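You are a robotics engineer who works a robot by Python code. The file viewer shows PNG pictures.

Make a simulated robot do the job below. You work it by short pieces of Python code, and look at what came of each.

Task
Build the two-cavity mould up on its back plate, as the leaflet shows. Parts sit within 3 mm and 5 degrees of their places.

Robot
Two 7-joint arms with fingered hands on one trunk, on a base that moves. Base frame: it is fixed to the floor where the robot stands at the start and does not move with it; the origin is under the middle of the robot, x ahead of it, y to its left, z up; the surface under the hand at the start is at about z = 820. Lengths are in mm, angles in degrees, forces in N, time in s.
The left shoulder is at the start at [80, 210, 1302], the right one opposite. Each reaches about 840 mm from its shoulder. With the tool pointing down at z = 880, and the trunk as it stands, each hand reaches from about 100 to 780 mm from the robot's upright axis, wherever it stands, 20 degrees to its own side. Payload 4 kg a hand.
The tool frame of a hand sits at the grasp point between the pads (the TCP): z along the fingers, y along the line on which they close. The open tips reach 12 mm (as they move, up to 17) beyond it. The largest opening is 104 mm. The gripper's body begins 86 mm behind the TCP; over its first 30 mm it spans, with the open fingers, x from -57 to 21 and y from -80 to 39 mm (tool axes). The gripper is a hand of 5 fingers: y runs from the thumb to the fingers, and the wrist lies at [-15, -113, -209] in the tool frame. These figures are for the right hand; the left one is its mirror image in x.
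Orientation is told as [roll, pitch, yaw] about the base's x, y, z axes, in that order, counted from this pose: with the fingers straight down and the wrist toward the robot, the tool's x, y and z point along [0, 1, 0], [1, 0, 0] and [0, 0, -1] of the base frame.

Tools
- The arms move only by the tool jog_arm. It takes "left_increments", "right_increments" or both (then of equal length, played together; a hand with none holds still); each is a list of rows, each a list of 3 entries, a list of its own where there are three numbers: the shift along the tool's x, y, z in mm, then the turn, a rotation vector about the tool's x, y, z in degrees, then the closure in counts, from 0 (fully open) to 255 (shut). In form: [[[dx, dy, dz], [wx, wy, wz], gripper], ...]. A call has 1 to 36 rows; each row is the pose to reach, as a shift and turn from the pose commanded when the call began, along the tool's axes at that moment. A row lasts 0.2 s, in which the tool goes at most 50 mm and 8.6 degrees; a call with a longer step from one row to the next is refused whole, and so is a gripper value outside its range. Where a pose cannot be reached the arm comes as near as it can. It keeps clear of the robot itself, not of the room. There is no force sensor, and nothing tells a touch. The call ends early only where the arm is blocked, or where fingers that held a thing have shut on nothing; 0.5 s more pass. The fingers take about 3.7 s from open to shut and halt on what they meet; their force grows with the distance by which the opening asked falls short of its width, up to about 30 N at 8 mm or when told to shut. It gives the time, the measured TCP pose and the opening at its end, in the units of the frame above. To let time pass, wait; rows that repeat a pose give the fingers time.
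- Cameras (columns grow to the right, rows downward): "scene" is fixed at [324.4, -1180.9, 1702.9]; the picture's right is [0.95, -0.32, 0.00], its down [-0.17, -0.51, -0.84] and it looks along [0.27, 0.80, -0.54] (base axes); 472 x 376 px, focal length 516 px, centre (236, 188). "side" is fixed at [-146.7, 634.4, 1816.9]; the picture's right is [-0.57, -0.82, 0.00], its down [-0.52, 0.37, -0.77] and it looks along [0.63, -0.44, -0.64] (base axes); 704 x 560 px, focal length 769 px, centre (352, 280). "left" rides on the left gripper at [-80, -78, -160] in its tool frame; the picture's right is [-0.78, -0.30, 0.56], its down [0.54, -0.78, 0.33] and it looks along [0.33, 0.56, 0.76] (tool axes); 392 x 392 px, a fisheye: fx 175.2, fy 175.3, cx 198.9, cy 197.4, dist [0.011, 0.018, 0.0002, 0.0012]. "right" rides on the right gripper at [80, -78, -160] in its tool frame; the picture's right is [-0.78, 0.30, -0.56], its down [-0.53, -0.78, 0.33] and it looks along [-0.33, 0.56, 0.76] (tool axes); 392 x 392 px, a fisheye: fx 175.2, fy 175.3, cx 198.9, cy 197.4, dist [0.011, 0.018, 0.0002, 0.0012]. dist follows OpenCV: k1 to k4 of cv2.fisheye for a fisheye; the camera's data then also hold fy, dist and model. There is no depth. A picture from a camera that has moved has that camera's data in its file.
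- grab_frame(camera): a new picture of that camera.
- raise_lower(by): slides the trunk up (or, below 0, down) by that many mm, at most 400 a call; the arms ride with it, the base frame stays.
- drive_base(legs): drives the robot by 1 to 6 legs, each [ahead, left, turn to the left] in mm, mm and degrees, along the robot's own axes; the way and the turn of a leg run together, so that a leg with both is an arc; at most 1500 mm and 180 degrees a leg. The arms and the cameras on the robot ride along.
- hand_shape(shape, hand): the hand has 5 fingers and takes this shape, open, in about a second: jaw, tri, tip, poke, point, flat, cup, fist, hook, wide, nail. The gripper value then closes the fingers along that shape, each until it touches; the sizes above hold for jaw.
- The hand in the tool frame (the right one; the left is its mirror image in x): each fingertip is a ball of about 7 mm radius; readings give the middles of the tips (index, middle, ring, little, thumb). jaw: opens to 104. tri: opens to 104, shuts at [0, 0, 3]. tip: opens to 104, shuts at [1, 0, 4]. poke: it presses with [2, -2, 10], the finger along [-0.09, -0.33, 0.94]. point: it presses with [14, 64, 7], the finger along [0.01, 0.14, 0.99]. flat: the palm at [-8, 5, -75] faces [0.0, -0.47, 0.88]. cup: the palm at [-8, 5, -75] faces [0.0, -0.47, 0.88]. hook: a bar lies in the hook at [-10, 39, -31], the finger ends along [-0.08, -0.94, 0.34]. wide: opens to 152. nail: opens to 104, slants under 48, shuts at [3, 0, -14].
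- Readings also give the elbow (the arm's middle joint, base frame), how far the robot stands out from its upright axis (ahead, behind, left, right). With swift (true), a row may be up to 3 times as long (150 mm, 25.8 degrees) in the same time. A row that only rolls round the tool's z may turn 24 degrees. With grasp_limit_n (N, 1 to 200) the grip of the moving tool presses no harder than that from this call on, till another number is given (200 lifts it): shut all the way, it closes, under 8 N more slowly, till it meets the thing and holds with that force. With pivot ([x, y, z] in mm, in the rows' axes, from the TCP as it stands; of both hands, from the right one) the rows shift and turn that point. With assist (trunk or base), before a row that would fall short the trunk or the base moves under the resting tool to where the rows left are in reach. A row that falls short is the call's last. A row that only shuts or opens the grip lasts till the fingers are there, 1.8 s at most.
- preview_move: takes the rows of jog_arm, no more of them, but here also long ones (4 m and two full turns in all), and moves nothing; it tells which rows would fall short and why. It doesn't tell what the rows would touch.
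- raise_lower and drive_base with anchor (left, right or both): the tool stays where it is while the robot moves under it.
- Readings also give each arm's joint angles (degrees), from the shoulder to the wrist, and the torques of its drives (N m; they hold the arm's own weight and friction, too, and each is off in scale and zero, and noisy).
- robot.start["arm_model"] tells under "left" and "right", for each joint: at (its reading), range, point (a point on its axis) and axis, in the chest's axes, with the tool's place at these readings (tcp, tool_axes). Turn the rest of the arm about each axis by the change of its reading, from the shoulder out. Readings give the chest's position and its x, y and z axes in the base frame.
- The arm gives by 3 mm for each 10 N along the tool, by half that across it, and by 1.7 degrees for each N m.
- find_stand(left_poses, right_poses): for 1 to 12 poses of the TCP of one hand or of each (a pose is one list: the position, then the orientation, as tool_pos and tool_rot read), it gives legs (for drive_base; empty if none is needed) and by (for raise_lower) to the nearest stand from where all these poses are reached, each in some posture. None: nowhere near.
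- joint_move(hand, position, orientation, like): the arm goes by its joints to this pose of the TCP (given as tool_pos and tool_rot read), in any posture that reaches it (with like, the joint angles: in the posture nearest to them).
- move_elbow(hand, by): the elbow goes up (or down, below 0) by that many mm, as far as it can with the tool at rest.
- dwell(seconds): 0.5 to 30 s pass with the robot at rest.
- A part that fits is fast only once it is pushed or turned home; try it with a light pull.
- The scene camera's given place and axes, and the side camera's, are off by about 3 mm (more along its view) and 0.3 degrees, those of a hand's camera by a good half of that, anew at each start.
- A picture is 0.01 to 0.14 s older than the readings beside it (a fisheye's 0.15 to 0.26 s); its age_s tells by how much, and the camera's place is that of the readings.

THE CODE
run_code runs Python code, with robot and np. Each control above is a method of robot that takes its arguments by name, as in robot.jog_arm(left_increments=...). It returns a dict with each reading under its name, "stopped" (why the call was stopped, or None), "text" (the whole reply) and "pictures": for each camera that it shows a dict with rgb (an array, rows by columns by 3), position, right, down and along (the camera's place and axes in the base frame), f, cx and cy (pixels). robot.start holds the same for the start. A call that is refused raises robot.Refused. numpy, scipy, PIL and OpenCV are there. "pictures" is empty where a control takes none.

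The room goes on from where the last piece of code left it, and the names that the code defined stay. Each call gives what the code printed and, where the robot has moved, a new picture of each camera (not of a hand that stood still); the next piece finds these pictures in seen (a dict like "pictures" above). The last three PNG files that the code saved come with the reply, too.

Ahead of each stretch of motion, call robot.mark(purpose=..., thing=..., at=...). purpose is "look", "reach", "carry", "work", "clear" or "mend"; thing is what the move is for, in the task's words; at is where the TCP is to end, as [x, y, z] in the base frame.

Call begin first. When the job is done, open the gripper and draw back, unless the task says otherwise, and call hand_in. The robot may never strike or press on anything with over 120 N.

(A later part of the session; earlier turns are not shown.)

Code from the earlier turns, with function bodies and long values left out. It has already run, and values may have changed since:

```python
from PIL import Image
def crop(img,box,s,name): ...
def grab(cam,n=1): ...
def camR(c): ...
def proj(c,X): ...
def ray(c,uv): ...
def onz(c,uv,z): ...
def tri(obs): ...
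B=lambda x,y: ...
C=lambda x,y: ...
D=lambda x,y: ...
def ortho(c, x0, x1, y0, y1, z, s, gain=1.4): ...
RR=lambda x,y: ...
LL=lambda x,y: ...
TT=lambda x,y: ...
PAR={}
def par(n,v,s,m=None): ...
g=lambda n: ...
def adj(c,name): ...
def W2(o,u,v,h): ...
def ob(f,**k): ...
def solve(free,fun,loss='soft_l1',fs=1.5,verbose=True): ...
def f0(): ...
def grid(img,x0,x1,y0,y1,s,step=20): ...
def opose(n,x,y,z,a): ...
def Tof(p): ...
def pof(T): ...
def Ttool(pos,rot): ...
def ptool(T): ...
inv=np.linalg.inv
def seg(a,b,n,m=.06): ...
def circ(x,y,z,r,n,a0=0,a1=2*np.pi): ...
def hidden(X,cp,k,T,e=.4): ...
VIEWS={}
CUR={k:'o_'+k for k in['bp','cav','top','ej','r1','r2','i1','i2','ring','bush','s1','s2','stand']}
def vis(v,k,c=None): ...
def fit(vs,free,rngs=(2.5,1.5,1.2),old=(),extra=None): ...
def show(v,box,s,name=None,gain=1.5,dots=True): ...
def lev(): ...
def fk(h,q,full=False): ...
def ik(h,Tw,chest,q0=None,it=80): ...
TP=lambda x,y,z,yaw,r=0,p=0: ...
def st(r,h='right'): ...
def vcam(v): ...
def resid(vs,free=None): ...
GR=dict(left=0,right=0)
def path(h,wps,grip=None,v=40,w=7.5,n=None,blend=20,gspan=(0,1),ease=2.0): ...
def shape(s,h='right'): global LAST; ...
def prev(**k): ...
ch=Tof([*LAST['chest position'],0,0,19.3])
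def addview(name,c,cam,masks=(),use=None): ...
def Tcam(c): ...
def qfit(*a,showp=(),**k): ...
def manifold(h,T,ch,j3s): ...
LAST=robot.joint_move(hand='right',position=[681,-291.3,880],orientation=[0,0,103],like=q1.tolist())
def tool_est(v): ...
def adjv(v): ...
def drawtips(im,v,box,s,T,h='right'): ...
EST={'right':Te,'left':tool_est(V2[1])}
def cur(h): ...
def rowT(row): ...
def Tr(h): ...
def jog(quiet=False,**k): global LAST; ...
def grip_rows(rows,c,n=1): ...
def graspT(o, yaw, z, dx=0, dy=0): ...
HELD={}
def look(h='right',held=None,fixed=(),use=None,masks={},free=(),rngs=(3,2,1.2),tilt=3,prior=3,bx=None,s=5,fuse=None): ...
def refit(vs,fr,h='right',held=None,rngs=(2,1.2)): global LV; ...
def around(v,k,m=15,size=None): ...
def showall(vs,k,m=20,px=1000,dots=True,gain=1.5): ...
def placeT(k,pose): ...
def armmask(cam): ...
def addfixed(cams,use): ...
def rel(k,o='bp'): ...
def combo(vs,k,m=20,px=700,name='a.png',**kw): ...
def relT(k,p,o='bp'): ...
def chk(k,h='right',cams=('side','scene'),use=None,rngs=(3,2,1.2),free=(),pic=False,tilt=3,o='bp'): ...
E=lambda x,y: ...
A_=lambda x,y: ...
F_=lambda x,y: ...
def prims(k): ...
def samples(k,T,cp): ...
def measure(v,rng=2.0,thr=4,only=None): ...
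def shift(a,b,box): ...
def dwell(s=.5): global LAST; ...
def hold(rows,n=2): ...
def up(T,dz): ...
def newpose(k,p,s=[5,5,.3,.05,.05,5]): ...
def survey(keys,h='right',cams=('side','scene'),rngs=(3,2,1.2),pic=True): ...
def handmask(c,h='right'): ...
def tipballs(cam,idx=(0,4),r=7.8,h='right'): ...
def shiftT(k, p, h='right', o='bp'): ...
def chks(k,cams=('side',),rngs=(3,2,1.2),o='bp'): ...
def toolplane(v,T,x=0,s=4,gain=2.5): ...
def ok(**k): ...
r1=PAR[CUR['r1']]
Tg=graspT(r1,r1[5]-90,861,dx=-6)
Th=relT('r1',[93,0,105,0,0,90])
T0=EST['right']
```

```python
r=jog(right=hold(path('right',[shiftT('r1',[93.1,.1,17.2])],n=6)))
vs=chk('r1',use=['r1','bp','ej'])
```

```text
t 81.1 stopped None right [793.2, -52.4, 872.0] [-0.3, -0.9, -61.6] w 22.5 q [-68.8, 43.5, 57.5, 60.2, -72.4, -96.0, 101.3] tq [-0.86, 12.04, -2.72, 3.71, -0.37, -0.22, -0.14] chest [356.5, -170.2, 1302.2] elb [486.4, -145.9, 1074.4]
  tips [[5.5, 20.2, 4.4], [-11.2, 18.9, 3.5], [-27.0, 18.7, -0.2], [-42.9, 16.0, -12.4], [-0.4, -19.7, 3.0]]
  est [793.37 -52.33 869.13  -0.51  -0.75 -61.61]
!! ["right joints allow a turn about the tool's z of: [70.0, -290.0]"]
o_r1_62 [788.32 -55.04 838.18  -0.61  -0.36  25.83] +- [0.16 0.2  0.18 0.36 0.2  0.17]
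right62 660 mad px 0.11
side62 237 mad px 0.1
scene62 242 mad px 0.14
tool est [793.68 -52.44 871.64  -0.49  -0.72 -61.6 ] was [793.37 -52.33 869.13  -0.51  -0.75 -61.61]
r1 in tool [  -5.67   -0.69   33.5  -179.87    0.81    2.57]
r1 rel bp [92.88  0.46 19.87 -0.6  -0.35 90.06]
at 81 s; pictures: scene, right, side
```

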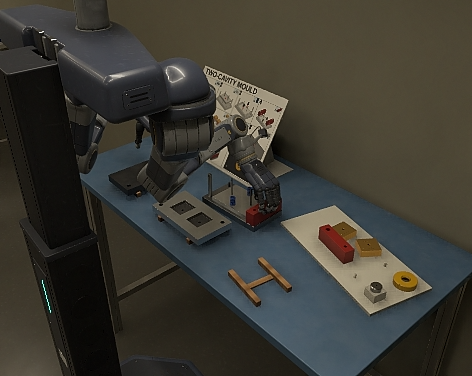

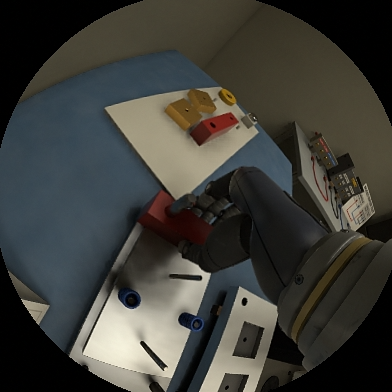

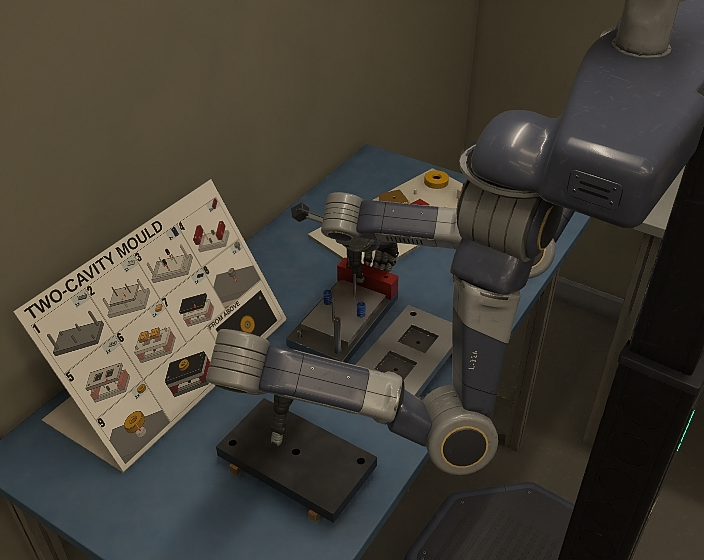

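```python
robot.mark(purpose='clear',thing='first red riser',at=up(EST['right'],78)[:3,3].round().tolist())
r=jog(right=grip_rows([],157,1),quiet=True); EST['right']=up(EST['right'],-2)
r2=PAR[CUR['r2']]; Tg=graspT(r2,r2[5]-90,862,dx=-6)
robot.mark(purpose='reach',thing='second red riser',at=Tg[:3,3].round().tolist())
r=jog(right=hold(path('right',[up(EST['right'],82),TP(900,-215,945,0),up(Tg,32)],grip=128,gspan=(.35,.9),ease=3,blend=16)))
vs=survey(['r2','r1','i1','i2']); rel('r1'); print(pof(inv(EST['right'])@Tof(PAR[CUR['r2']])))
combo(vs,'r1',12,520,gain=2,dots=False)
```

```text
!! ["right joints allow a turn about the tool's z of: [70.0, -290.0]"]
t 86.0 stopped None right [914.3, -243.6, 896.1] [0.2, -0.1, 5.9] w 50.2 q [-46.9, 16.7, 63.3, 97.3, -11.3, -67.5, -6.1] tq [-0.75, 5.45, -1.23, 6.46, -0.06, 0.87, 0.0] chest [356.7, -170.7, 1302.5] elb [518.4, -265.2, 1014.5]
  tips [[6.5, 32.9, 3.9], [-11.0, 33.1, 4.4], [-28.8, 33.4, 0.8], [-43.2, 35.0, -11.4], [-0.3, -33.0, 2.7]]
  est [ 915.64 -242.89  894.      0.     -0.      5.98]
!! ["right joints allow a turn about the tool's z of: [170.0, -190.0]"]
r2 [ 916.49 -248.71  827.89   -0.03   -0.01   96.02] moved [0.23 0.15 0.04] n 207 mad 0.1
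r1 [788.63 -55.35 837.91  -0.6   -0.33  25.72] moved [ 0.31 -0.31 -0.11] n 118 mad 0.15
i1 [ 965.73 -198.08  827.48    0.01   -0.02   15.92] moved [-0.02  0.13  0.11] n 135 mad 0.11
i2 [ 996.5  -280.68  827.35   -0.      0.01  -13.7 ] moved [ 0.04 -0.26  0.26] n 110 mad 0.16
tool [ 914.7  -244.73  895.19    0.21    0.07    5.85]
r1 rel bp [93.3   0.61 19.61 -0.6  -0.33 89.96]
[ -4.38   1.47  67.28 179.89  -0.19  -0.17]
at 86 s; pictures: scene, right, side, a.png
```

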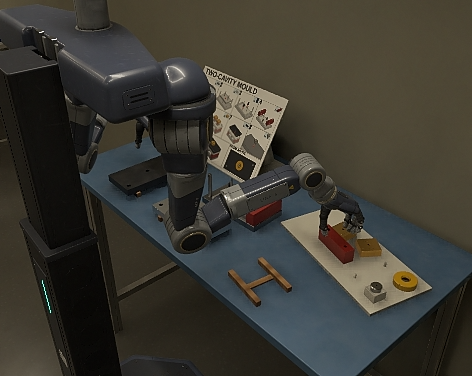

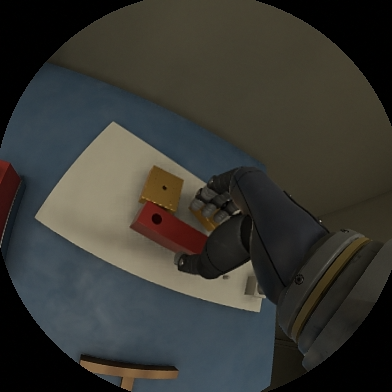

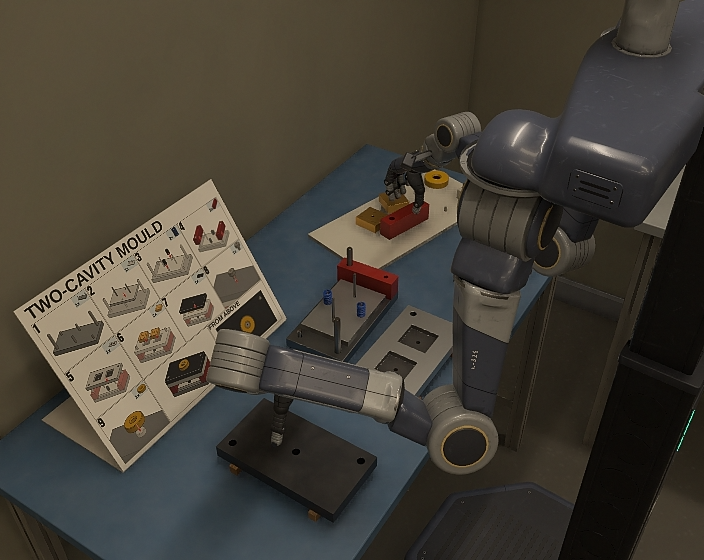

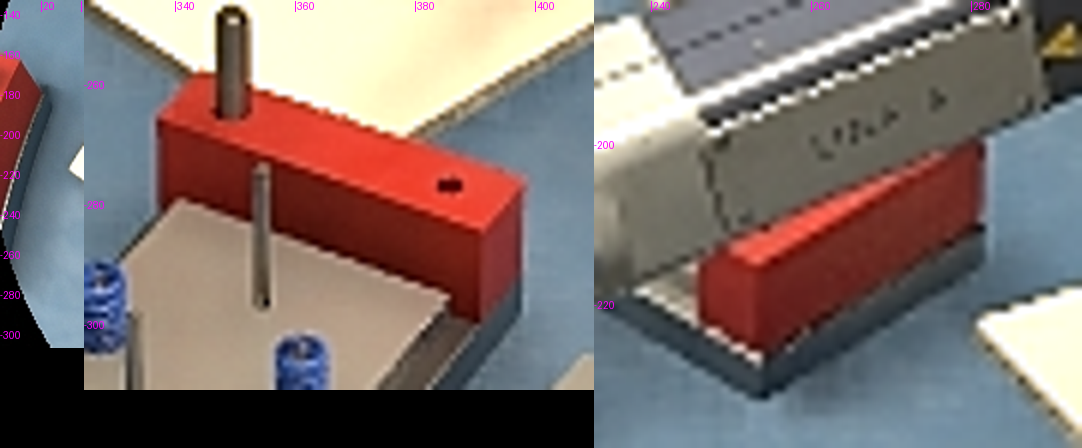

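```python
newpose('r1',pof(Tof(PAR['o_bp'])@Tof([93.2,.3,19.4,0,0,90])))
r2=PAR[CUR['r2']]; Tg=graspT(r2,r2[5]-90+1.5,862,dx=-6)
HELD['r2']=inv(Tg)@Tof(r2); Th=relT('r2',[-93,0,106,0,0,-90])
ok(right=path('right',[Tg,up(Tg,60),TP(870,-170,975,30),up(Th,18),Th,up(Th,-87)],v=45))
r=jog(right=grip_rows(hold(path('right',[Tg],n=5,grip=150),1),255,2),grasp_limit_n=22)
assert 20<LAST['right_grip_width']<33
vs=look(held='r2')
Th=relT('r2',[-93,0,106,0,0,-90]); T0=EST['right']
robot.mark(purpose='carry',thing='second red riser',at=up(Th,-87)[:3,3].round().tolist())
r=jog(right=hold(path('right',[up(T0,60),TP(870,-170,975,30),up(Th,18),Th],v=36,ease=3,blend=14)))
vs=chk('r2',rngs=(5,3,2,1.2),use=['r2','bp','ej'],pic=True)
```

```text
t 89.8 stopped None right [915.4, -240.0, 863.0] [-0.2, -0.3, 7.4] w 21.8 q [-49.1, 14.7, 65.3, 92.3, -9.7, -61.1, -6.2] tq [-1.09, 5.79, -1.61, 6.58, 0.18, 1.02, 0.06] chest [357.3, -173.7, 1302.7] elb [508.1, -278.1, 1009.1]
  tips [[7.3, 17.8, 4.0], [-10.7, 18.4, 4.3], [-26.3, 16.4, 0.7], [-42.5, 14.6, -12.3], [1.1, -21.0, 2.5]]
  est [ 915.7  -242.76  862.      0.      0.      7.52]
!! ["right joints allow a turn about the tool's z of: [170.0, -180.0]"]
v_right69 [ 1.31  0.95  1.86  0.17  0.02 -0.13] +- [0.31 0.33 0.2  0.08 0.08 0.06]
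o_r2_69 [ 915.3  -248.51  828.15   -0.39   -0.16   94.2 ] +- [0.45 0.22 1.03 0.4  0.34 0.37]
right69 127 mad px 0.16
tool est [ 916.43 -241.61  862.2    -0.19   -0.09    7.36] was [ 915.7  -242.76  862.      0.      0.      7.52]
r2 in tool [ -6.58  -2.06  34.06 179.71   0.34   3.16]
t 95.2 stopped None right [696.8, 110.0, 960.0] [-0.6, 0.5, 119.3] w 21.0 q [-53.6, 41.4, 32.1, 71.1, 14.3, -95.8, -70.9] tq [-0.61, 14.16, -1.12, 6.39, 1.16, 0.35, 0.0] chest [356.8, -170.4, 1302.5] elb [545.9, -165.3, 1064.5]
  tips [[7.3, 17.8, 4.0], [-10.7, 18.4, 4.3], [-28.6, 16.0, -0.6], [-42.5, 14.6, -12.3], [-0.5, -22.1, 2.7]]
  est [700.08 110.84 958.31  -0.33   0.31 118.92]
!! ["right joints allow a turn about the tool's z of: [190.0, -80.0]"]
o_r2_70 [ 704.01  112.02  923.19    0.24   -0.45 -153.45] +- [0.13 0.16 0.15 0.28 0.17 0.17]
right70 692 mad px 0.11
side70 226 mad px 0.1
scene70 207 mad px 0.1
tool est [696.83 110.65 956.87  -0.68   0.43 119.19] was [700.08 110.84 958.31  -0.33   0.31 118.92]
r2 in tool [ -6.54  -2.05  33.77 179.84   1.14   2.64]
r2 rel bp [-94.22  -2.84 104.89   0.24  -0.45 -89.22]
at 95 s; pictures: scene, right, side, a.png
```

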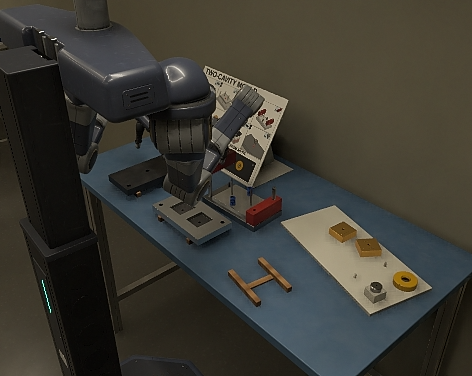

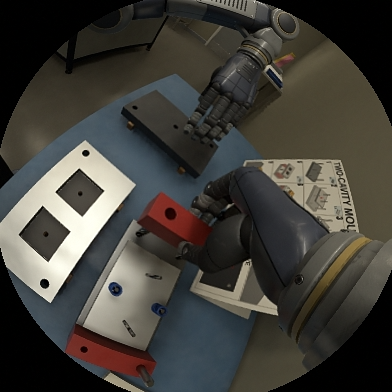

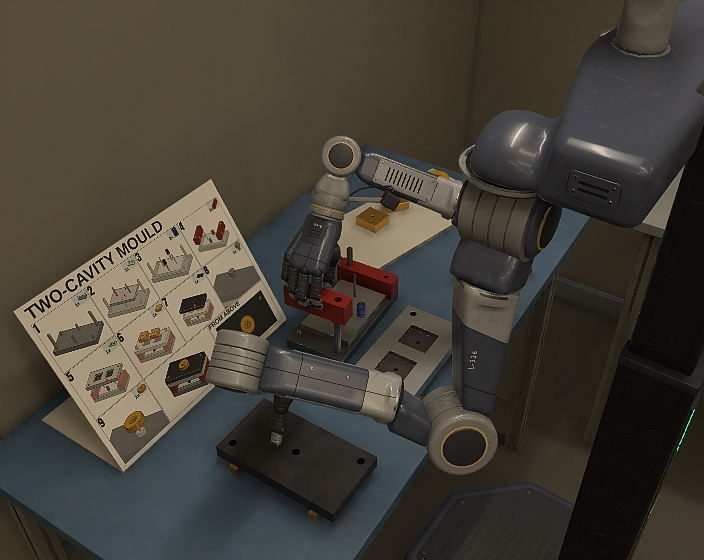

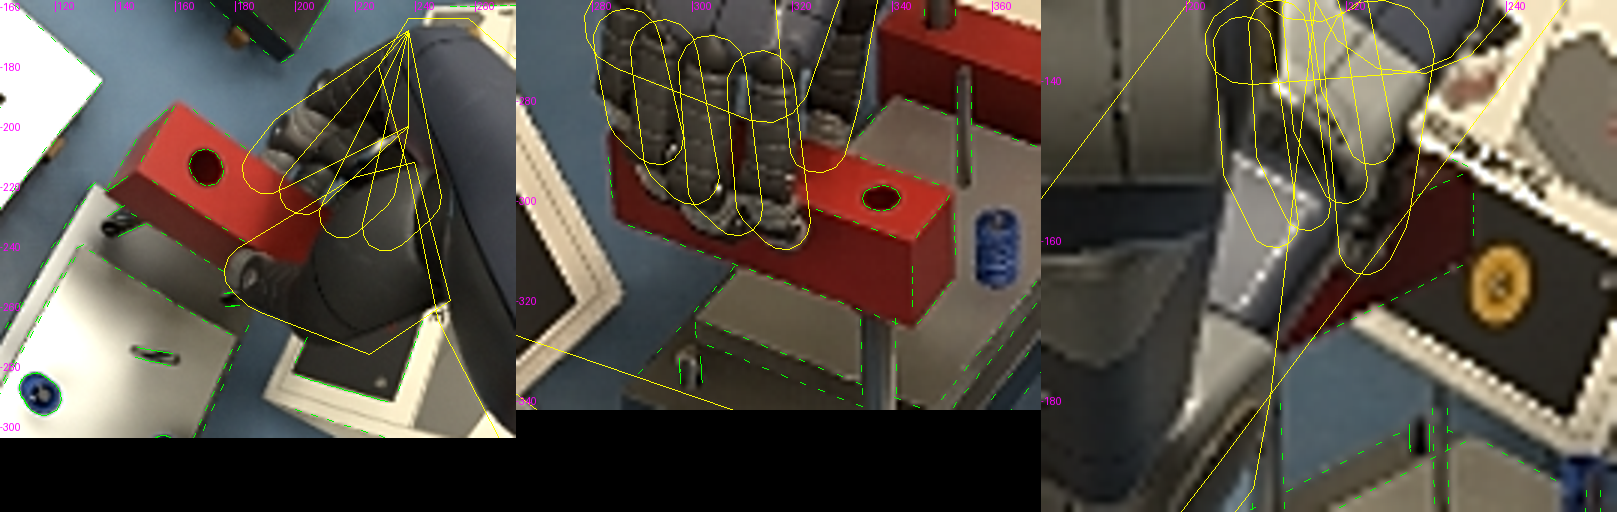

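```python
r=jog(right=hold(path('right',[relT('r2',[-93,0,101,0,0,-90]),relT('r2',[-93,0,91,0,0,-90])],n=8,blend=2)),quiet=True)
vs=chk('r2',use=['r2','bp','ej'])
p=rel('r2')
if p[2]<93.5 and abs(p[4])<1.5:
    r=jog(right=hold(path('right',[relT('r2',[-93,0,82,0,0,-90]),relT('r2',[-93,0,37,0,0,-90])],n=9,blend=4)))
    vs=chk('r2',use=['r2','bp','ej'])
```

```text
!! ["right joints allow a turn about the tool's z of: [190.0, -70.0]"]
o_r2_71 [ 707.05  112.31  909.69   -0.05   -0.42 -153.66] +- [0.14 0.17 0.15 0.29 0.18 0.17]
right71 666 mad px 0.1
side71 218 mad px 0.1
scene71 203 mad px 0.1
tool est [699.85 110.38 943.91  -0.86   0.15 118.68] was [699.72 110.65 942.93  -1.14   0.22 118.41]
r2 in tool [ -6.72  -1.67  34.33 179.84   1.29   2.34]
r2 rel bp [-93.16   0.03  91.39  -0.05  -0.42 -89.43]
r2 rel bp [-93.16   0.03  91.39  -0.05  -0.42 -89.43]
t 99.6 stopped None right [699.4, 111.3, 889.8] [-1.3, 0.3, 118.2] w 20.1 q [-54.1, 36.9, 34.2, 64.4, 15.5, -84.9, -75.6] tq [-1.1, 13.5, -1.39, 5.69, 1.46, -0.11, 0.07] chest [357.2, -170.6, 1302.2] elb [537.4, -183.7, 1052.2]
  tips [[5.3, 18.4, 4.4], [-10.7, 18.4, 4.3], [-26.7, 16.9, 0.6], [-42.5, 14.6, -12.3], [-0.5, -22.1, 2.7]]
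  est [699.64 110.22 889.46  -1.28   0.21 118.11]
!! ["right joints allow a turn about the tool's z of: [180.0, -60.0]"]
o_r2_72 [ 706.25  112.81  855.11    0.02    0.02 -154.16] +- [0.13 0.17 0.16 0.29 0.19 0.17]
right72 550 mad px 0.11
side72 164 mad px 0.1
scene72 189 mad px 0.1
tool est [698.58 110.91 889.6   -1.37   0.21 118.11] was [699.64 110.22 889.46  -1.28   0.21 118.11]
r2 in tool [ -6.84  -1.81  34.67 179.86   1.35   2.26]
r2 rel bp [-93.96  -0.47  36.81   0.02   0.02 -89.92]
at 100 s; pictures: scene, right, side
```

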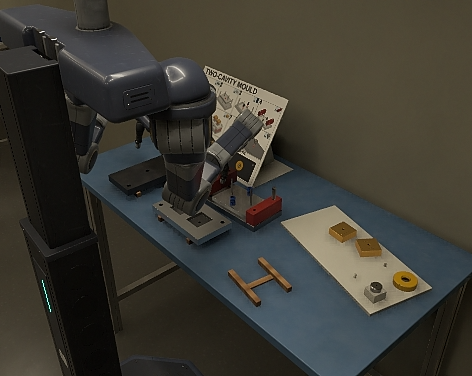

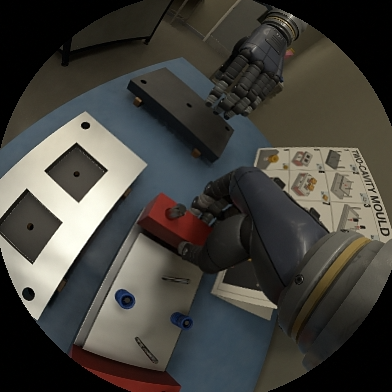

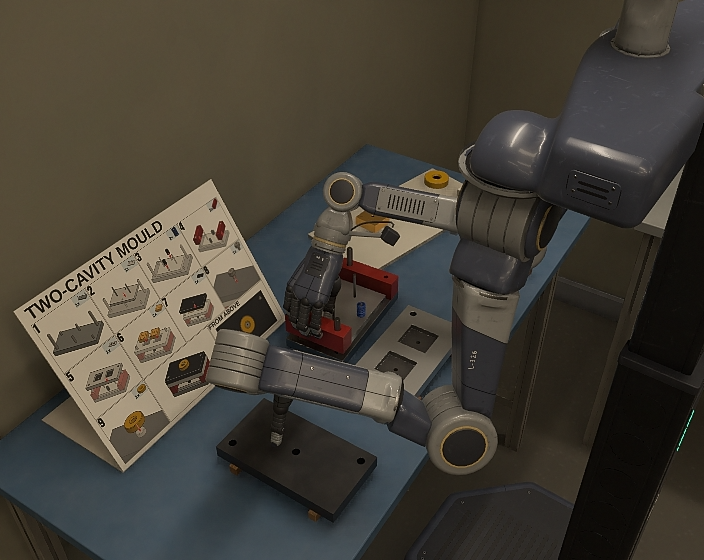

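```python
r=jog(right=hold(path('right',[shiftT('r2',[-93.1,0,34.5]),shiftT('r2',[-93.1,0,17.2])],n=7,blend=2)))
vs=chk('r2',use=['r2','bp','ej'])
for p in[(590,8,848,22.3),(590,8,940,22.3),(750,30,945,26)]: print(ik('right',TP(*p),ch,LAST['right_joint angles']))
for p in[(590,8,848,22.3),(590,8,940,22.3),(750,30,945,26)]: print(ik('left',TP(*p),ch,LAST['left_joint angles']))
```

```text
t 101.5 stopped None right [699.6, 112.2, 873.8] [-1.3, 0.0, 118.2] w 20.2 q [-53.4, 36.4, 34.1, 61.5, 16.1, -82.2, -77.2] tq [0.09, 11.53, -0.91, 5.08, 0.42, 0.53, -0.06] chest [355.9, -171.7, 1302.4] elb [538.2, -184.1, 1051.5]
  tips [[5.3, 18.4, 4.4], [-10.7, 18.4, 4.3], [-26.7, 16.9, 0.6], [-42.5, 14.6, -12.3], [-0.5, -22.1, 2.7]]
  est [699.38 110.35 869.99  -1.37   0.21 118.11]
!! ["right joints allow a turn about the tool's z of: [170.0, -60.0]"]
o_r2_73 [ 707.16  110.95  838.33    2.     -0.18 -154.8 ] +- [0.19 0.22 0.25 0.32 0.26 0.23]
right73 511 mad px 0.11
side73 137 mad px 0.1
scene73 169 mad px 0.1
tool est [698.88 110.23 872.34  -1.39   0.13 118.21] was [699.38 110.35 869.99  -1.37   0.21 118.11]
r2 in tool [  -6.8    -3.2    34.19 -178.06    1.58    3.01]
r2 rel bp [-91.88  -0.47  20.03   2.    -0.19 -90.56]
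(array([-58.34,   4.18, -15.42,  92.83, -33.59, -84.27,  70.52]), np.float64(0.00020717922788236973), array([ 507.39, -343.92, 1001.48]))
(array([-64.16,  10.39,  -9.66, 104.95, -33.31, -99.65,  60.53]), np.float64(0.00021222974515564702), array([ 508.87, -311.29, 1003.46]))
(array([-62.64,  20.95,  22.89,  94.46, -26.86, -81.33,  28.43]), np.float64(0.0007446458611613921), array([ 506.34, -254.98, 1015.39]))
(array([ 28.66, -47.58, -34.36, 116.73, -30.77, -39.46,   8.63]), np.float64(0.012519080152600625), array([ 199.3 , -116.14, 1112.2 ]))
(array([ 10.67, -37.02, -39.98, 132.41, -36.94, -67.07,  22.71]), np.float64(0.0020223703696671405), array([ 189.14,  -34.95, 1071.45]))
(array([ 83.51, -35.48, -92.14, 107.84, -39.84, -68.91,   4.43]), np.float64(2.3093301323000355e-07), array([ 381.68, -122.58, 1057.07]))
at 102 s; pictures: scene, right, side
```

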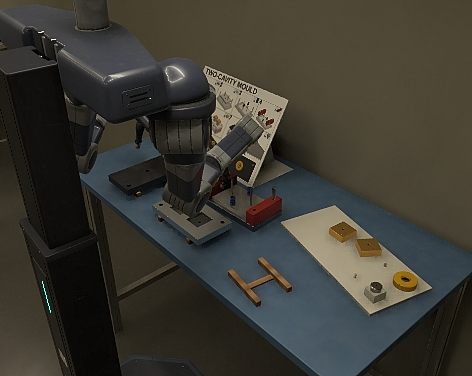

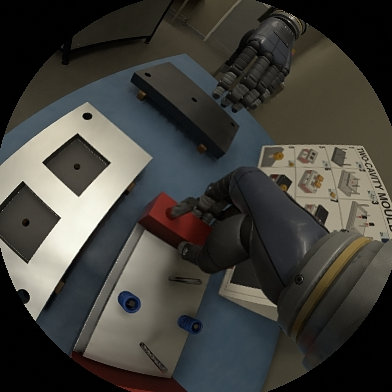

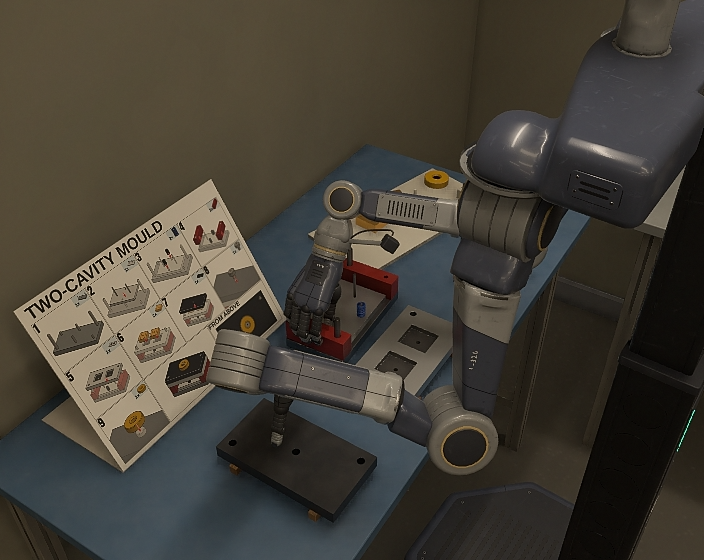

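```python
robot.mark(purpose='clear',thing='second red riser',at=up(EST['right'],78)[:3,3].round().tolist())
r=jog(right=grip_rows([],157,1),quiet=True); EST['right']=up(EST['right'],-2)
r=jog(right=hold(path('right',[up(EST['right'],78)],n=6),1),quiet=True)
newpose('r2',pof(Tof(PAR['o_bp'])@Tof([-93,0,19.4,0,0,-90])))
vs=survey(['r2','r1','cav','ej']); rel('r1'); rel('r2'); rel('ej')
o=Image.new('RGB',(1440,540)); o.paste(toolplane(VIEWS['side17'],tool_est(VIEWS['right17'])),(0,0)); o.paste(toolplane(VIEWS['side15'],tool_est(VIEWS['right15'])),(720,0)); o.save('a.png')
o=Image.new('RGB',(1400,700)); o.paste(show(VIEWS['right17'],(155,245,225,315),10,dots=False,gain=2.5),(0,0)); o.paste(show(VIEWS['side17'],(345,290,380,325),20,dots=False,gain=2.5),(700,0)); o.save('b.png')
```

```text
!! ["right joints allow a turn about the tool's z of: [170.0, -60.0]"]
!! ["right joints allow a turn about the tool's z of: [190.0, -80.0]"]
r2 [ 706.58  112.37  838.27   -0.     -0.01 -154.82] moved [-0.51  0.21 -0.59] n 189 mad 0.12
r1 [788.35 -55.17 838.03   0.    -0.02  25.72] moved [ 0.04  0.23 -0.04] n 240 mad 0.14
cav [586.64   3.93 833.9    0.01   0.02 -67.7 ] moved [ 0.17 -0.02 -0.03] n 337 mad 0.1
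ej [747.6   27.88 837.74   0.09  -0.12 -64.3 ] moved [-0.18 -0.16  0.1 ] n 246 mad 0.1
tool [699.06 109.73 945.37  -1.55   0.23 118.11]
r1 rel bp [93.01  0.44 19.73  0.   -0.01 89.96]
r2 rel bp [-93.41  -0.37  19.97  -0.    -0.01 -90.59]
ej rel bp [ 0.5  -0.16 19.44  0.09 -0.12 -0.07]
at 104 s; pictures: scene, right, side, a.png, b.png
```

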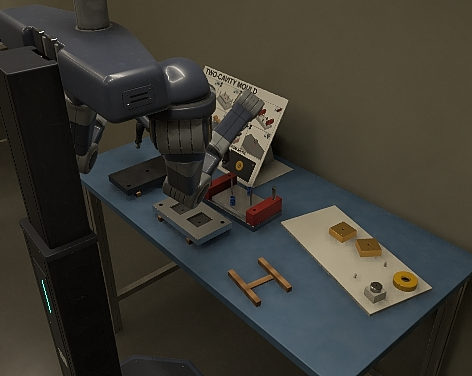

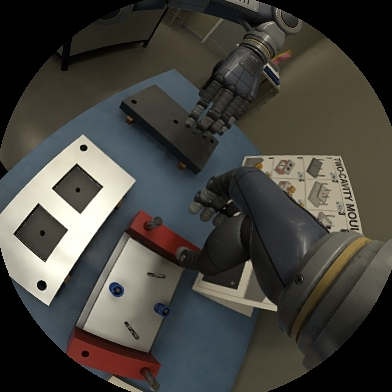

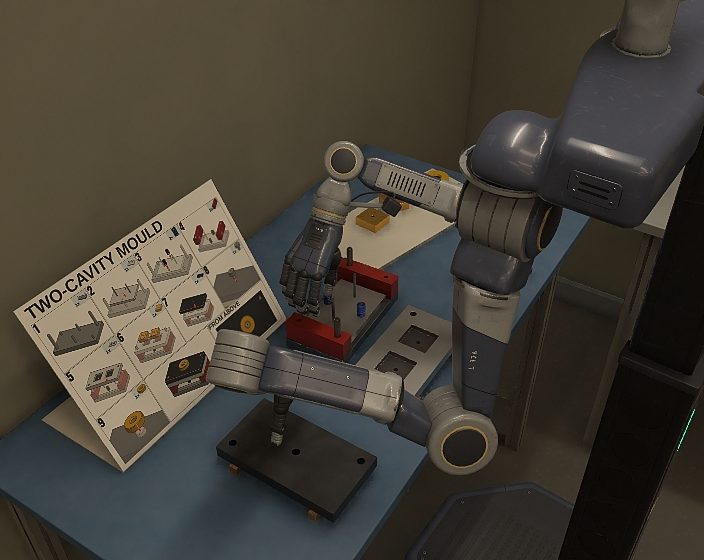

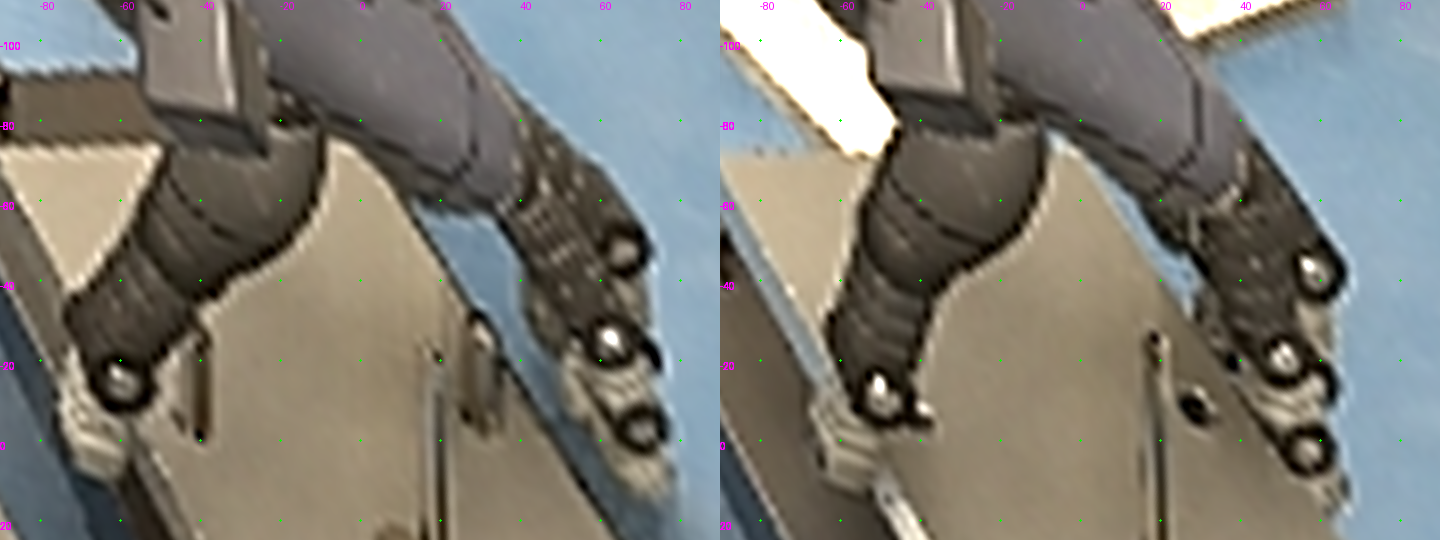

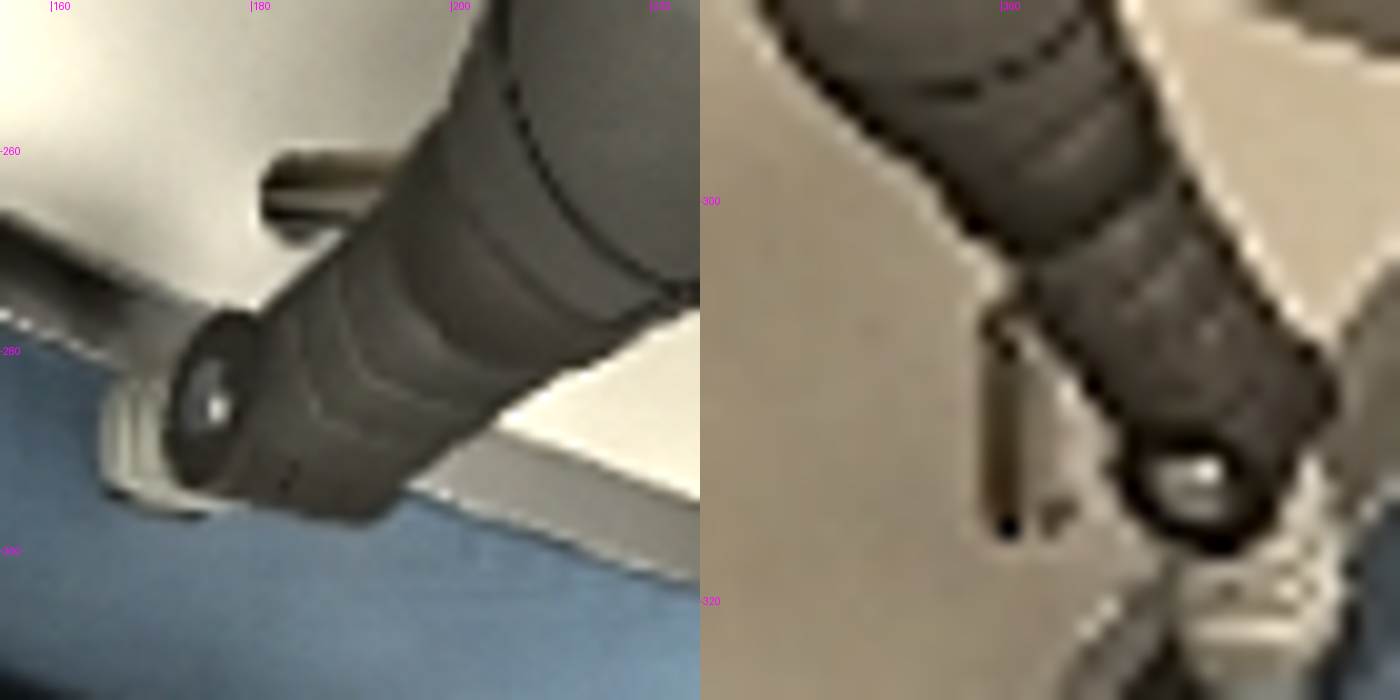

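```python
cv_=PAR[CUR['cav']]; Tg=graspT(cv_,cv_[5]+90,842,dx=-5)
ok(right=path('right',[TP(600,15,945,28),up(Tg,36),Tg]))
robot.mark(purpose='reach',thing='cavity plate',at=Tg[:3,3].round().tolist())
shape('wide')
r=jog(right=hold(path('right',[TP(595,12,945,27),up(Tg,36)],grip=24,ease=3,blend=14)))
vs=survey(['cav']); print(pof(inv(EST['right'])@Tof(PAR[CUR['cav']])))
```

```text
t 105.2 stopped None right [699.5, 109.3, 949.1] [-1.3, 0.2, 118.1] w 148.2 q [-54.5, 40.5, 33.5, 71.0, 13.7, -93.6, -71.5] tq [-0.18, 12.44, -1.16, 5.48, 0.82, 0.37, -0.05] chest [356.4, -171.3, 1302.4] elb [540.9, -167.1, 1064.5]
  tips [[5.2, 81.5, -13.1], [-12.1, 79.8, -10.8], [-27.0, 80.0, -13.7], [-46.6, 74.6, -33.2], [-1.4, -82.2, -14.2]]
t 109.2 stopped None right [586.2, 9.0, 880.1] [-0.2, 0.3, 22.0] w 138.9 q [-92.2, 6.6, 20.5, 97.4, -36.3, -88.7, 64.8] tq [0.09, 6.1, 0.04, 6.12, -0.81, 0.39, -0.08] chest [355.7, -171.9, 1301.9] elb [486.8, -333.7, 1001.3]
  tips [[5.7, 76.1, -9.4], [-11.5, 76.3, -6.5], [-27.7, 76.6, -10.6], [-44.1, 73.4, -32.0], [0.0, -76.9, -8.7]]
  est [584.74   8.56 878.    -0.     0.    22.3 ]
!! ["right joints allow a turn about the tool's z of: [150.0, -260.0]"]
cav [586.44   3.9  833.88   0.01   0.02 -67.6 ] moved [-0.2  -0.03  0.1 ] n 175 mad 0.1
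tool [584.66   9.87 880.24  -0.3    0.42  21.97]
[  -5.95   -0.25   46.39 -179.57   -0.32  179.56]
at 109 s; pictures: scene, right, side
```

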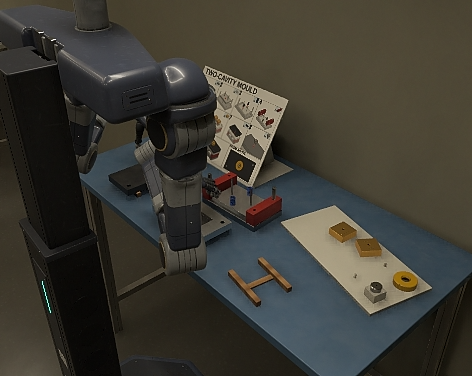

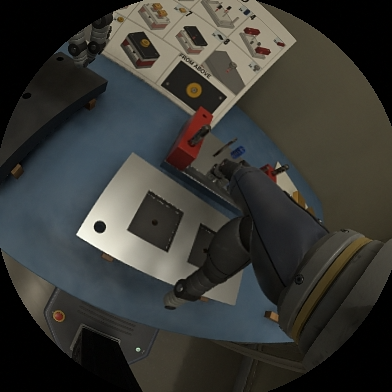

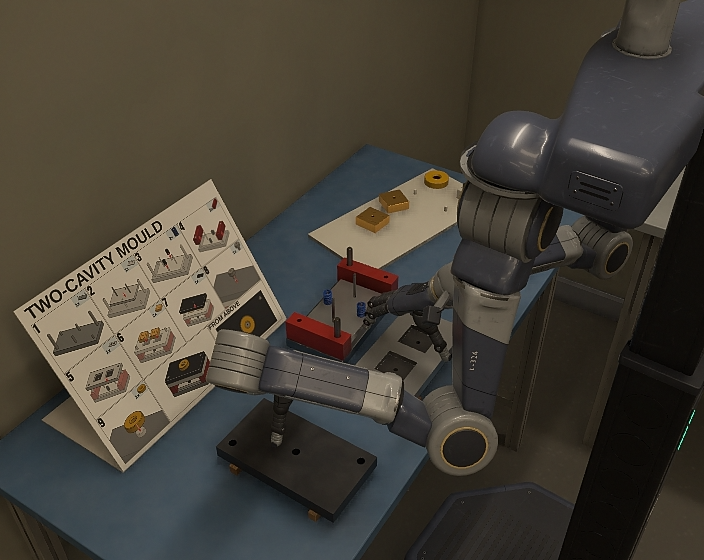

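```python
cv_=PAR[CUR['cav']]; Tg=graspT(cv_,cv_[5]+90,841.5,dx=-5)
HELD['cav']=inv(Tg)@Tof(cv_); Th=relT('cav',[0,0,106,0,0,0])
ok(right=path('right',[Tg,up(Tg,105),up(Th,14),Th,up(Th,-47)],v=20,blend=0))
r=jog(right=grip_rows(hold(path('right',[Tg],n=6,grip=34),1),255,2),grasp_limit_n=200)
assert 108<LAST['right_grip_width']<124
vs=look(held='cav'); tq0=np.array(LAST['right_joint torques'])
robot.mark(purpose='carry',thing='cavity plate',at=up(Th,-47)[:3,3].round().tolist())
r=jog(right=hold(path('right',[up(EST['right'],14)],n=5)))
vs=chk('cav',use=['cav'],pic=True); print(np.array(LAST['right_joint torques'])-tq0)
```

```text
t 112.2 stopped None right [586.2, 7.1, 844.2] [0.5, -0.2, 22.8] w 115.9 q [-92.2, 3.3, 19.6, 93.1, -35.7, -82.1, 69.7] tq [-0.7, 4.4, -0.55, 4.94, -0.05, 0.22, 0.0] chest [356.0, -172.2, 1301.9] elb [494.8, -350.6, 1001.5]
  tips [[6.0, 66.4, -1.3], [-11.5, 63.6, 0.7], [-28.3, 63.7, -2.2], [-42.4, 56.5, -18.6], [-0.2, -65.2, -2.5]]
  est [584.53   8.52 841.5   -0.    -0.    22.4 ]
!! ["right joints allow a turn about the tool's z of: [140.0, -260.0]"]
v_right82 [-0.48 -0.54  0.76  0.05 -0.14 -0.02] +- [0.18 0.19 0.14 0.04 0.03 0.03]
o_cav_82 [585.78   3.86 834.13   0.27  -0.22 -67.83] +- [0.19 0.14 0.23 0.25 0.19 0.1 ]
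right82 577 mad px 0.11
tool est [584.72   7.23 843.06   0.33  -0.06  22.79] was [584.53   8.52 841.5   -0.    -0.    22.4 ]
cav in tool [  -3.57   -0.34    8.92 -179.78    0.54 -179.38]
t 114.1 stopped None right [584.4, 11.6, 868.9] [1.2, 0.4, 22.5] w 80.5 q [-91.4, 5.2, 19.8, 96.2, -35.0, -85.3, 66.6] tq [-0.45, -0.87, 0.18, -1.7, 0.67, -0.38, -0.21] chest [354.5, -173.7, 1302.2] elb [491.6, -339.2, 1000.6]
  tips [[5.2, 38.5, 5.7], [-10.4, 45.0, 4.2], [-26.6, 54.2, 1.0], [-43.4, 53.2, -17.7], [-2.4, -32.4, 5.4]]
  est [584.72   7.23 857.06   0.33  -0.06  22.79]
!! ["right joints allow a turn about the tool's z of: [140.0, -260.0]"]
o_cav_83 [590.43   8.9  846.93   5.59  -2.75 -68.8 ] +- [0.23 0.2  0.39 0.49 0.22 0.19]
right83 510 mad px 0.11
side83 8 mad px 0.21
scene83 30 mad px 0.19
tool est [584.75  11.23 863.71   0.92   0.81  22.36] was [584.72   7.23 857.06   0.33  -0.06  22.79]
cav in tool [  -4.58    4.61   16.64 -173.58    3.66 -178.81]
cav rel bp [ -50.72 -149.96   28.63    5.59   -2.75   -4.56]
[ 0.25 -5.27  0.73 -6.64  0.72 -0.6  -0.21]
at 114 s; pictures: scene, right, side, a.png
```

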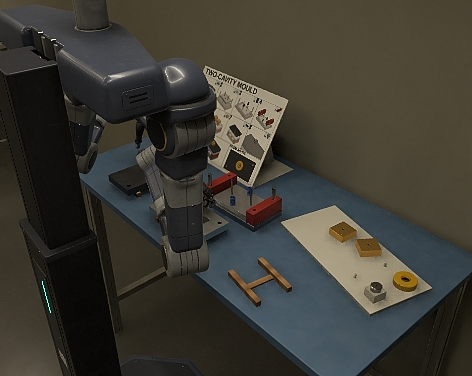

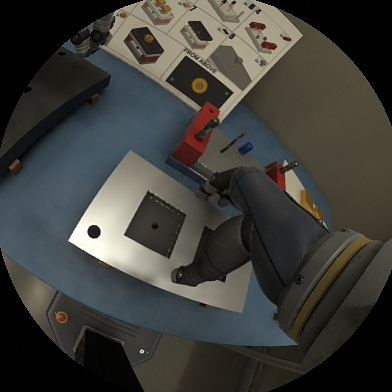

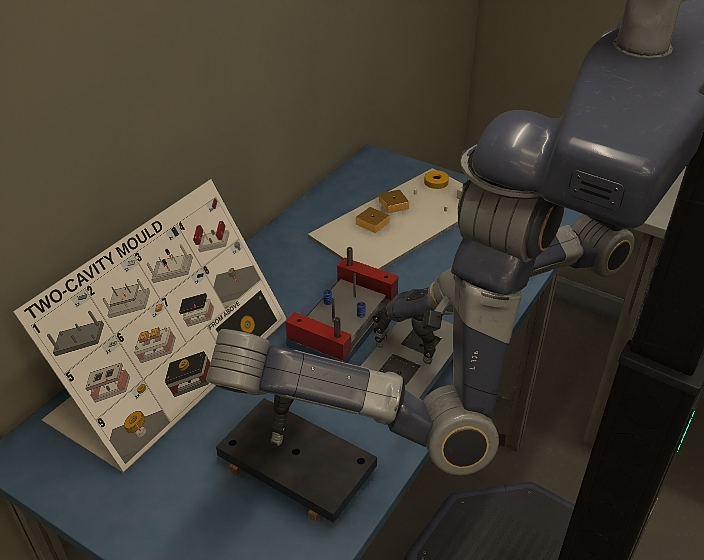

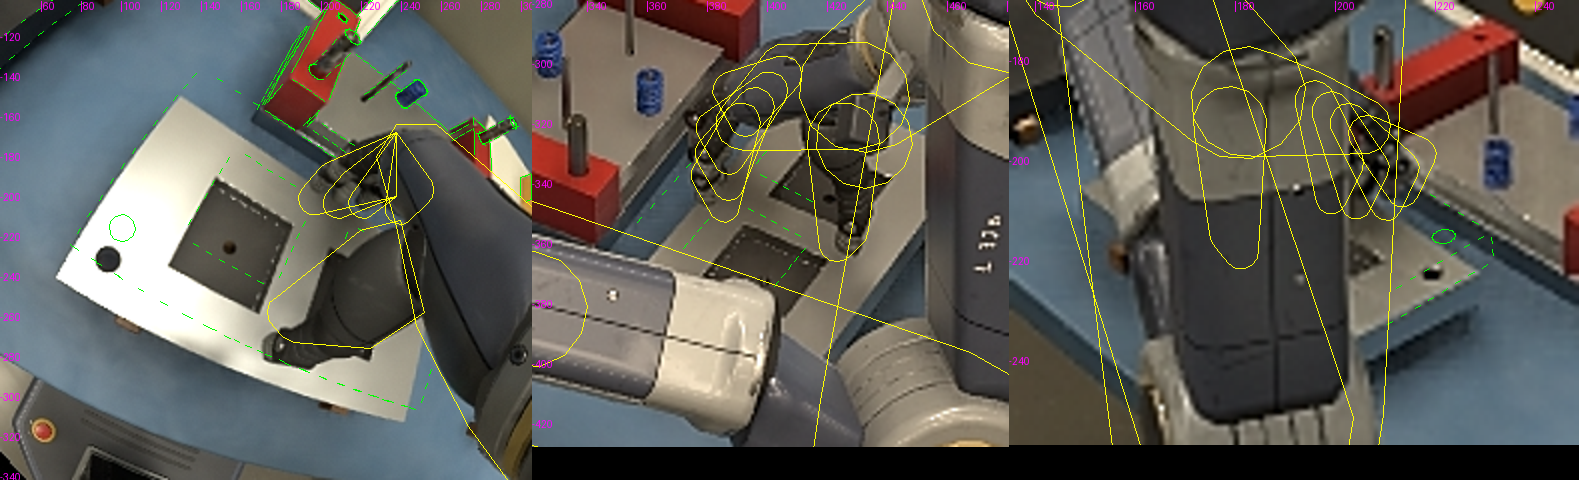

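```python
CUR['cav']='o_cav_82'; EST['right']=TP(584.7,7.6,856,22.5)
robot.mark(purpose='mend',thing='cavity plate',at=[585,8,890])
r=jog(right=hold(path('right',[up(EST['right'],34)],n=4,grip=80,gspan=(0,.01))))
vs=survey(['cav'],rngs=(5,3,2,1.2)); combo(vs,'cav',10,520)
```

```text
t 115.4 stopped None right [584.8, 7.3, 891.3] [0.3, -0.2, 22.5] w 101.4 q [-91.2, 5.9, 19.0, 99.9, -36.1, -89.6, 64.0] tq [-0.39, 5.85, -0.24, 5.34, -0.84, 0.41, -0.01] chest [356.3, -172.5, 1302.9] elb [490.2, -336.9, 1001.7]
  tips [[6.6, 58.4, 2.7], [-11.2, 58.3, 3.9], [-26.8, 58.9, -0.6], [-42.1, 54.0, -18.3], [0.3, -60.0, 1.3]]
  est [584.7   7.6 890.    0.    0.   22.5]
!! ["right joints allow a turn about the tool's z of: [150.0, -150.0]"]
cav [577.5    3.68 833.92   0.26  -0.19 -67.09] moved [-8.28 -0.18  0.74] n 179 mad 0.1
tool [584.74   7.58 890.75   0.34  -0.07  22.55]
at 115 s; pictures: scene, right, side, a.png
```

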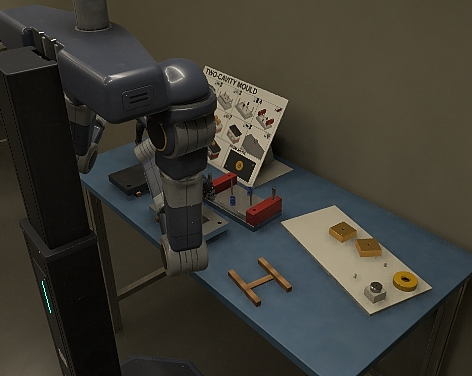

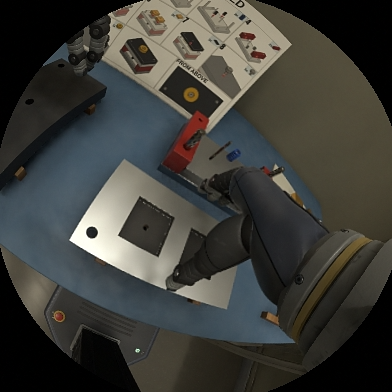

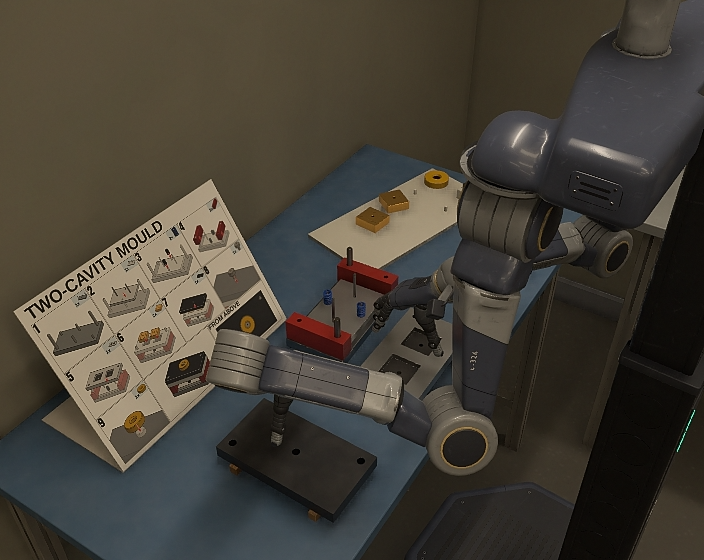

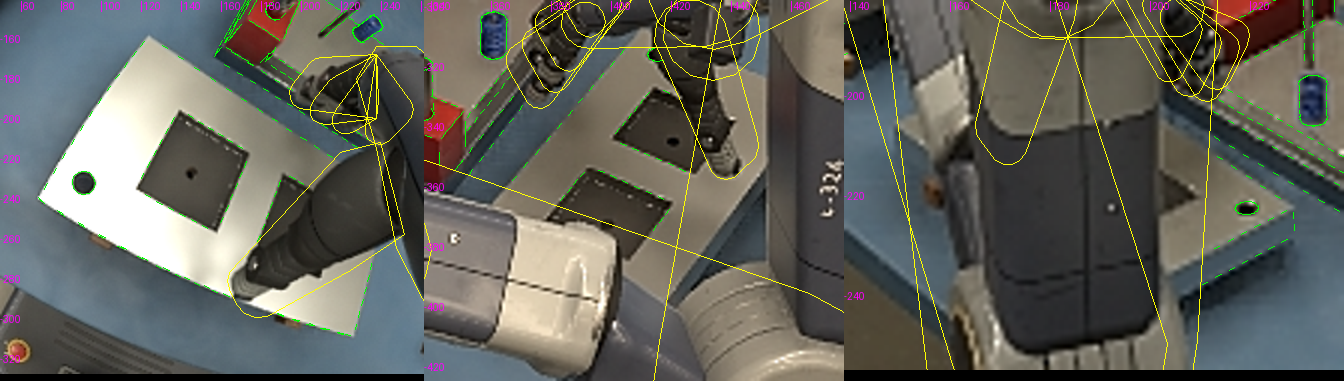

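```python
TH=60
def twoT(Tp,h,gap=6.5,dz=-2.5,th=None,tw=3.0):
    s=1 if h=='right' else -1
    T=Ttool([0,0,0],[0,th or TH,(0 if s>0 else 180)-s*tw]); T[:3,3]=np.array([s*(110+gap),0,dz])-T[:3,:3]@[-9*s,58.3,3.4]
    return Tp@T
Tc=Tof([*PAR[CUR['cav']][:3],0,0,PAR[CUR['cav']][5]]); Tb=Tof(PAR['o_bp'])
for h in GR: print((inv(Tc)@twoT(Tc,h)@np.c_[LAST[h+'_fingertips'],np.ones(5)].T).T[:,:3].round(1).tolist())
def scan(chs,Ts,th=None):
    for h in GR:
        q=np.array([0,20,0,80,0,-80,80 if h=='right' else -80.])
        for Tp in Ts:
            q,e,el=ik(h,twoT(Tp,h,th=th),chs,q,50); print('  ',h[0],q.round(0),round(e,1),el.round(0))
for x,y,z,a in[(357,-172,1302,19.3),(357,-172,1440,19.3),(357,-172,1440,35),(230,-215,1380,28)]:
    print(x,y,z,a); scan(Tof([x,y,z,0,0,a]),[Tc,up(Tc,95),Tb@Tof([0,0,108,0,0,0]),Tb@Tof([0,0,59,0,0,0])])
```

```text
[[-117.2, 15.0, -2.0], [-115.5, -3.0, -2.8], [-118.9, -19.4, -2.5], [-133.3, -34.6, 9.7], [-59.4, 12.2, 100.5]]
[[118.0, 15.5, -2.2], [116.0, -2.2, -2.8], [119.3, -18.0, -1.0], [131.4, -33.9, 12.1], [59.7, 12.3, 101.0]]
357 -172 1302 19.3
   l [-105.  -66.   39.  118.   75.  -38. -172.] 214.8 [ 326.  331. 1194.]
   l [ -81.  -66.   61.  129.   78.  -68. -172.] 212.3 [ 211.  288. 1189.]
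   l [-107.  -66.   79.  105.   81.  -69. -172.] 206.3 [ 329.  327. 1184.]
   l [-107.  -66.   70.  100.   80.  -59. -172.] 218.1 [ 330.  328. 1187.]
   r [-15. -12.  -8. 112.  20. -91. 114.] 0.0 [ 433. -392. 1013.]
   r [ -16.   -2.   -9.  125.   22. -111.  124.] 0.0 [ 475. -365. 1003.]
   r [  11.   29.  -27.   90.   37. -108.  114.] 0.0 [ 627. -334. 1031.]
   r [ 23.  28. -45.  86.  42. -97. 114.] 0.0 [ 626. -367. 1031.]
357 -172 1440 19.3
   l [-107.  -66.   16.   89.   -3.   -2. -138.] 73.1 [ 343.  334. 1336.]
   l [-107.  -66.   24.  110.  -13.   -0. -116.] 185.4 [ 341.  333. 1335.]
   l [-107.  -38.   84.   84. -121.   71.  -64.] 25.6 [ 333.  238. 1205.]
   l [-107.  -34.   85.   75. -123.   66.  -70.] 35.4 [ 334.  219. 1191.]
   r [-11. -13. -10.  86.  21. -67. 103.] 0.0 [ 428. -390. 1152.]
   r [ -9. -14. -12. 105.  19. -84. 110.] 0.0 [ 422. -391. 1153.]
   r [ -2.  18.  -9.  73.  26. -89.  97.] 0.0 [ 572. -320. 1150.]
   r [ -1.  18. -11.  64.  27. -80.  94.] 0.0 [ 572. -322. 1150.]
357 -172 1440 35
   l [-24.  -8.  24.  82.  26. -80.  75.] 0.0 [ 244.   26. 1145.]
   l [-30.  -9.  30. 101.  27. -96.  83.] 0.0 [ 237.   29. 1146.]
   l [-27.  22.  27.  71.  13. -92.  86.] 0.0 [ 396.   49. 1155.]
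   l [-25.  22.  26.  62.  14. -84.  83.] 0.0 [ 394.   52. 1155.]
   r [  0. -24.  -4.  93.  23. -64.  99.] 0.0 [ 427. -380. 1173.]
   r [  3. -27.  -6. 113.  19. -80. 105.] 0.0 [ 413. -382. 1181.]
   r [  9.   8.   2.  86.  23. -93.  92.] 0.0 [ 558. -290. 1140.]
   r [ 10.   7.   1.  77.  23. -84.  89.] 0.0 [ 556. -292. 1140.]
230 -215 1380 28
   l [-23.  14.  37.  75.  14. -92.  75.] 0.0 [ 256.    0. 1085.]
   l [ -15.   16.   26.   90.   17. -109.   83.] 0.0 [ 265.   13. 1087.]
   l [-12.  45.  21.  48.   8. -92.  88.] 0.0 [ 392.   55. 1154.]
   l [-11.  44.  21.  39.   8. -83.  85.] 0.0 [ 389.   59. 1153.]
   r [ -8.   4.   3.  83.  22. -83. 101.] 0.0 [ 398. -361. 1080.]
   r [  -6.    8.    1.   98.   23. -100.  108.] 0.0 [ 413. -352. 1080.]
   r [  6.  40.  -3.  54.  25. -93.  94.] 0.0 [ 561. -297. 1138.]
   r [  7.  40.  -8.  45.  28. -84.  91.] 0.0 [ 562. -304. 1137.]
at 115 s; pictures: none, as the robot has not moved
```

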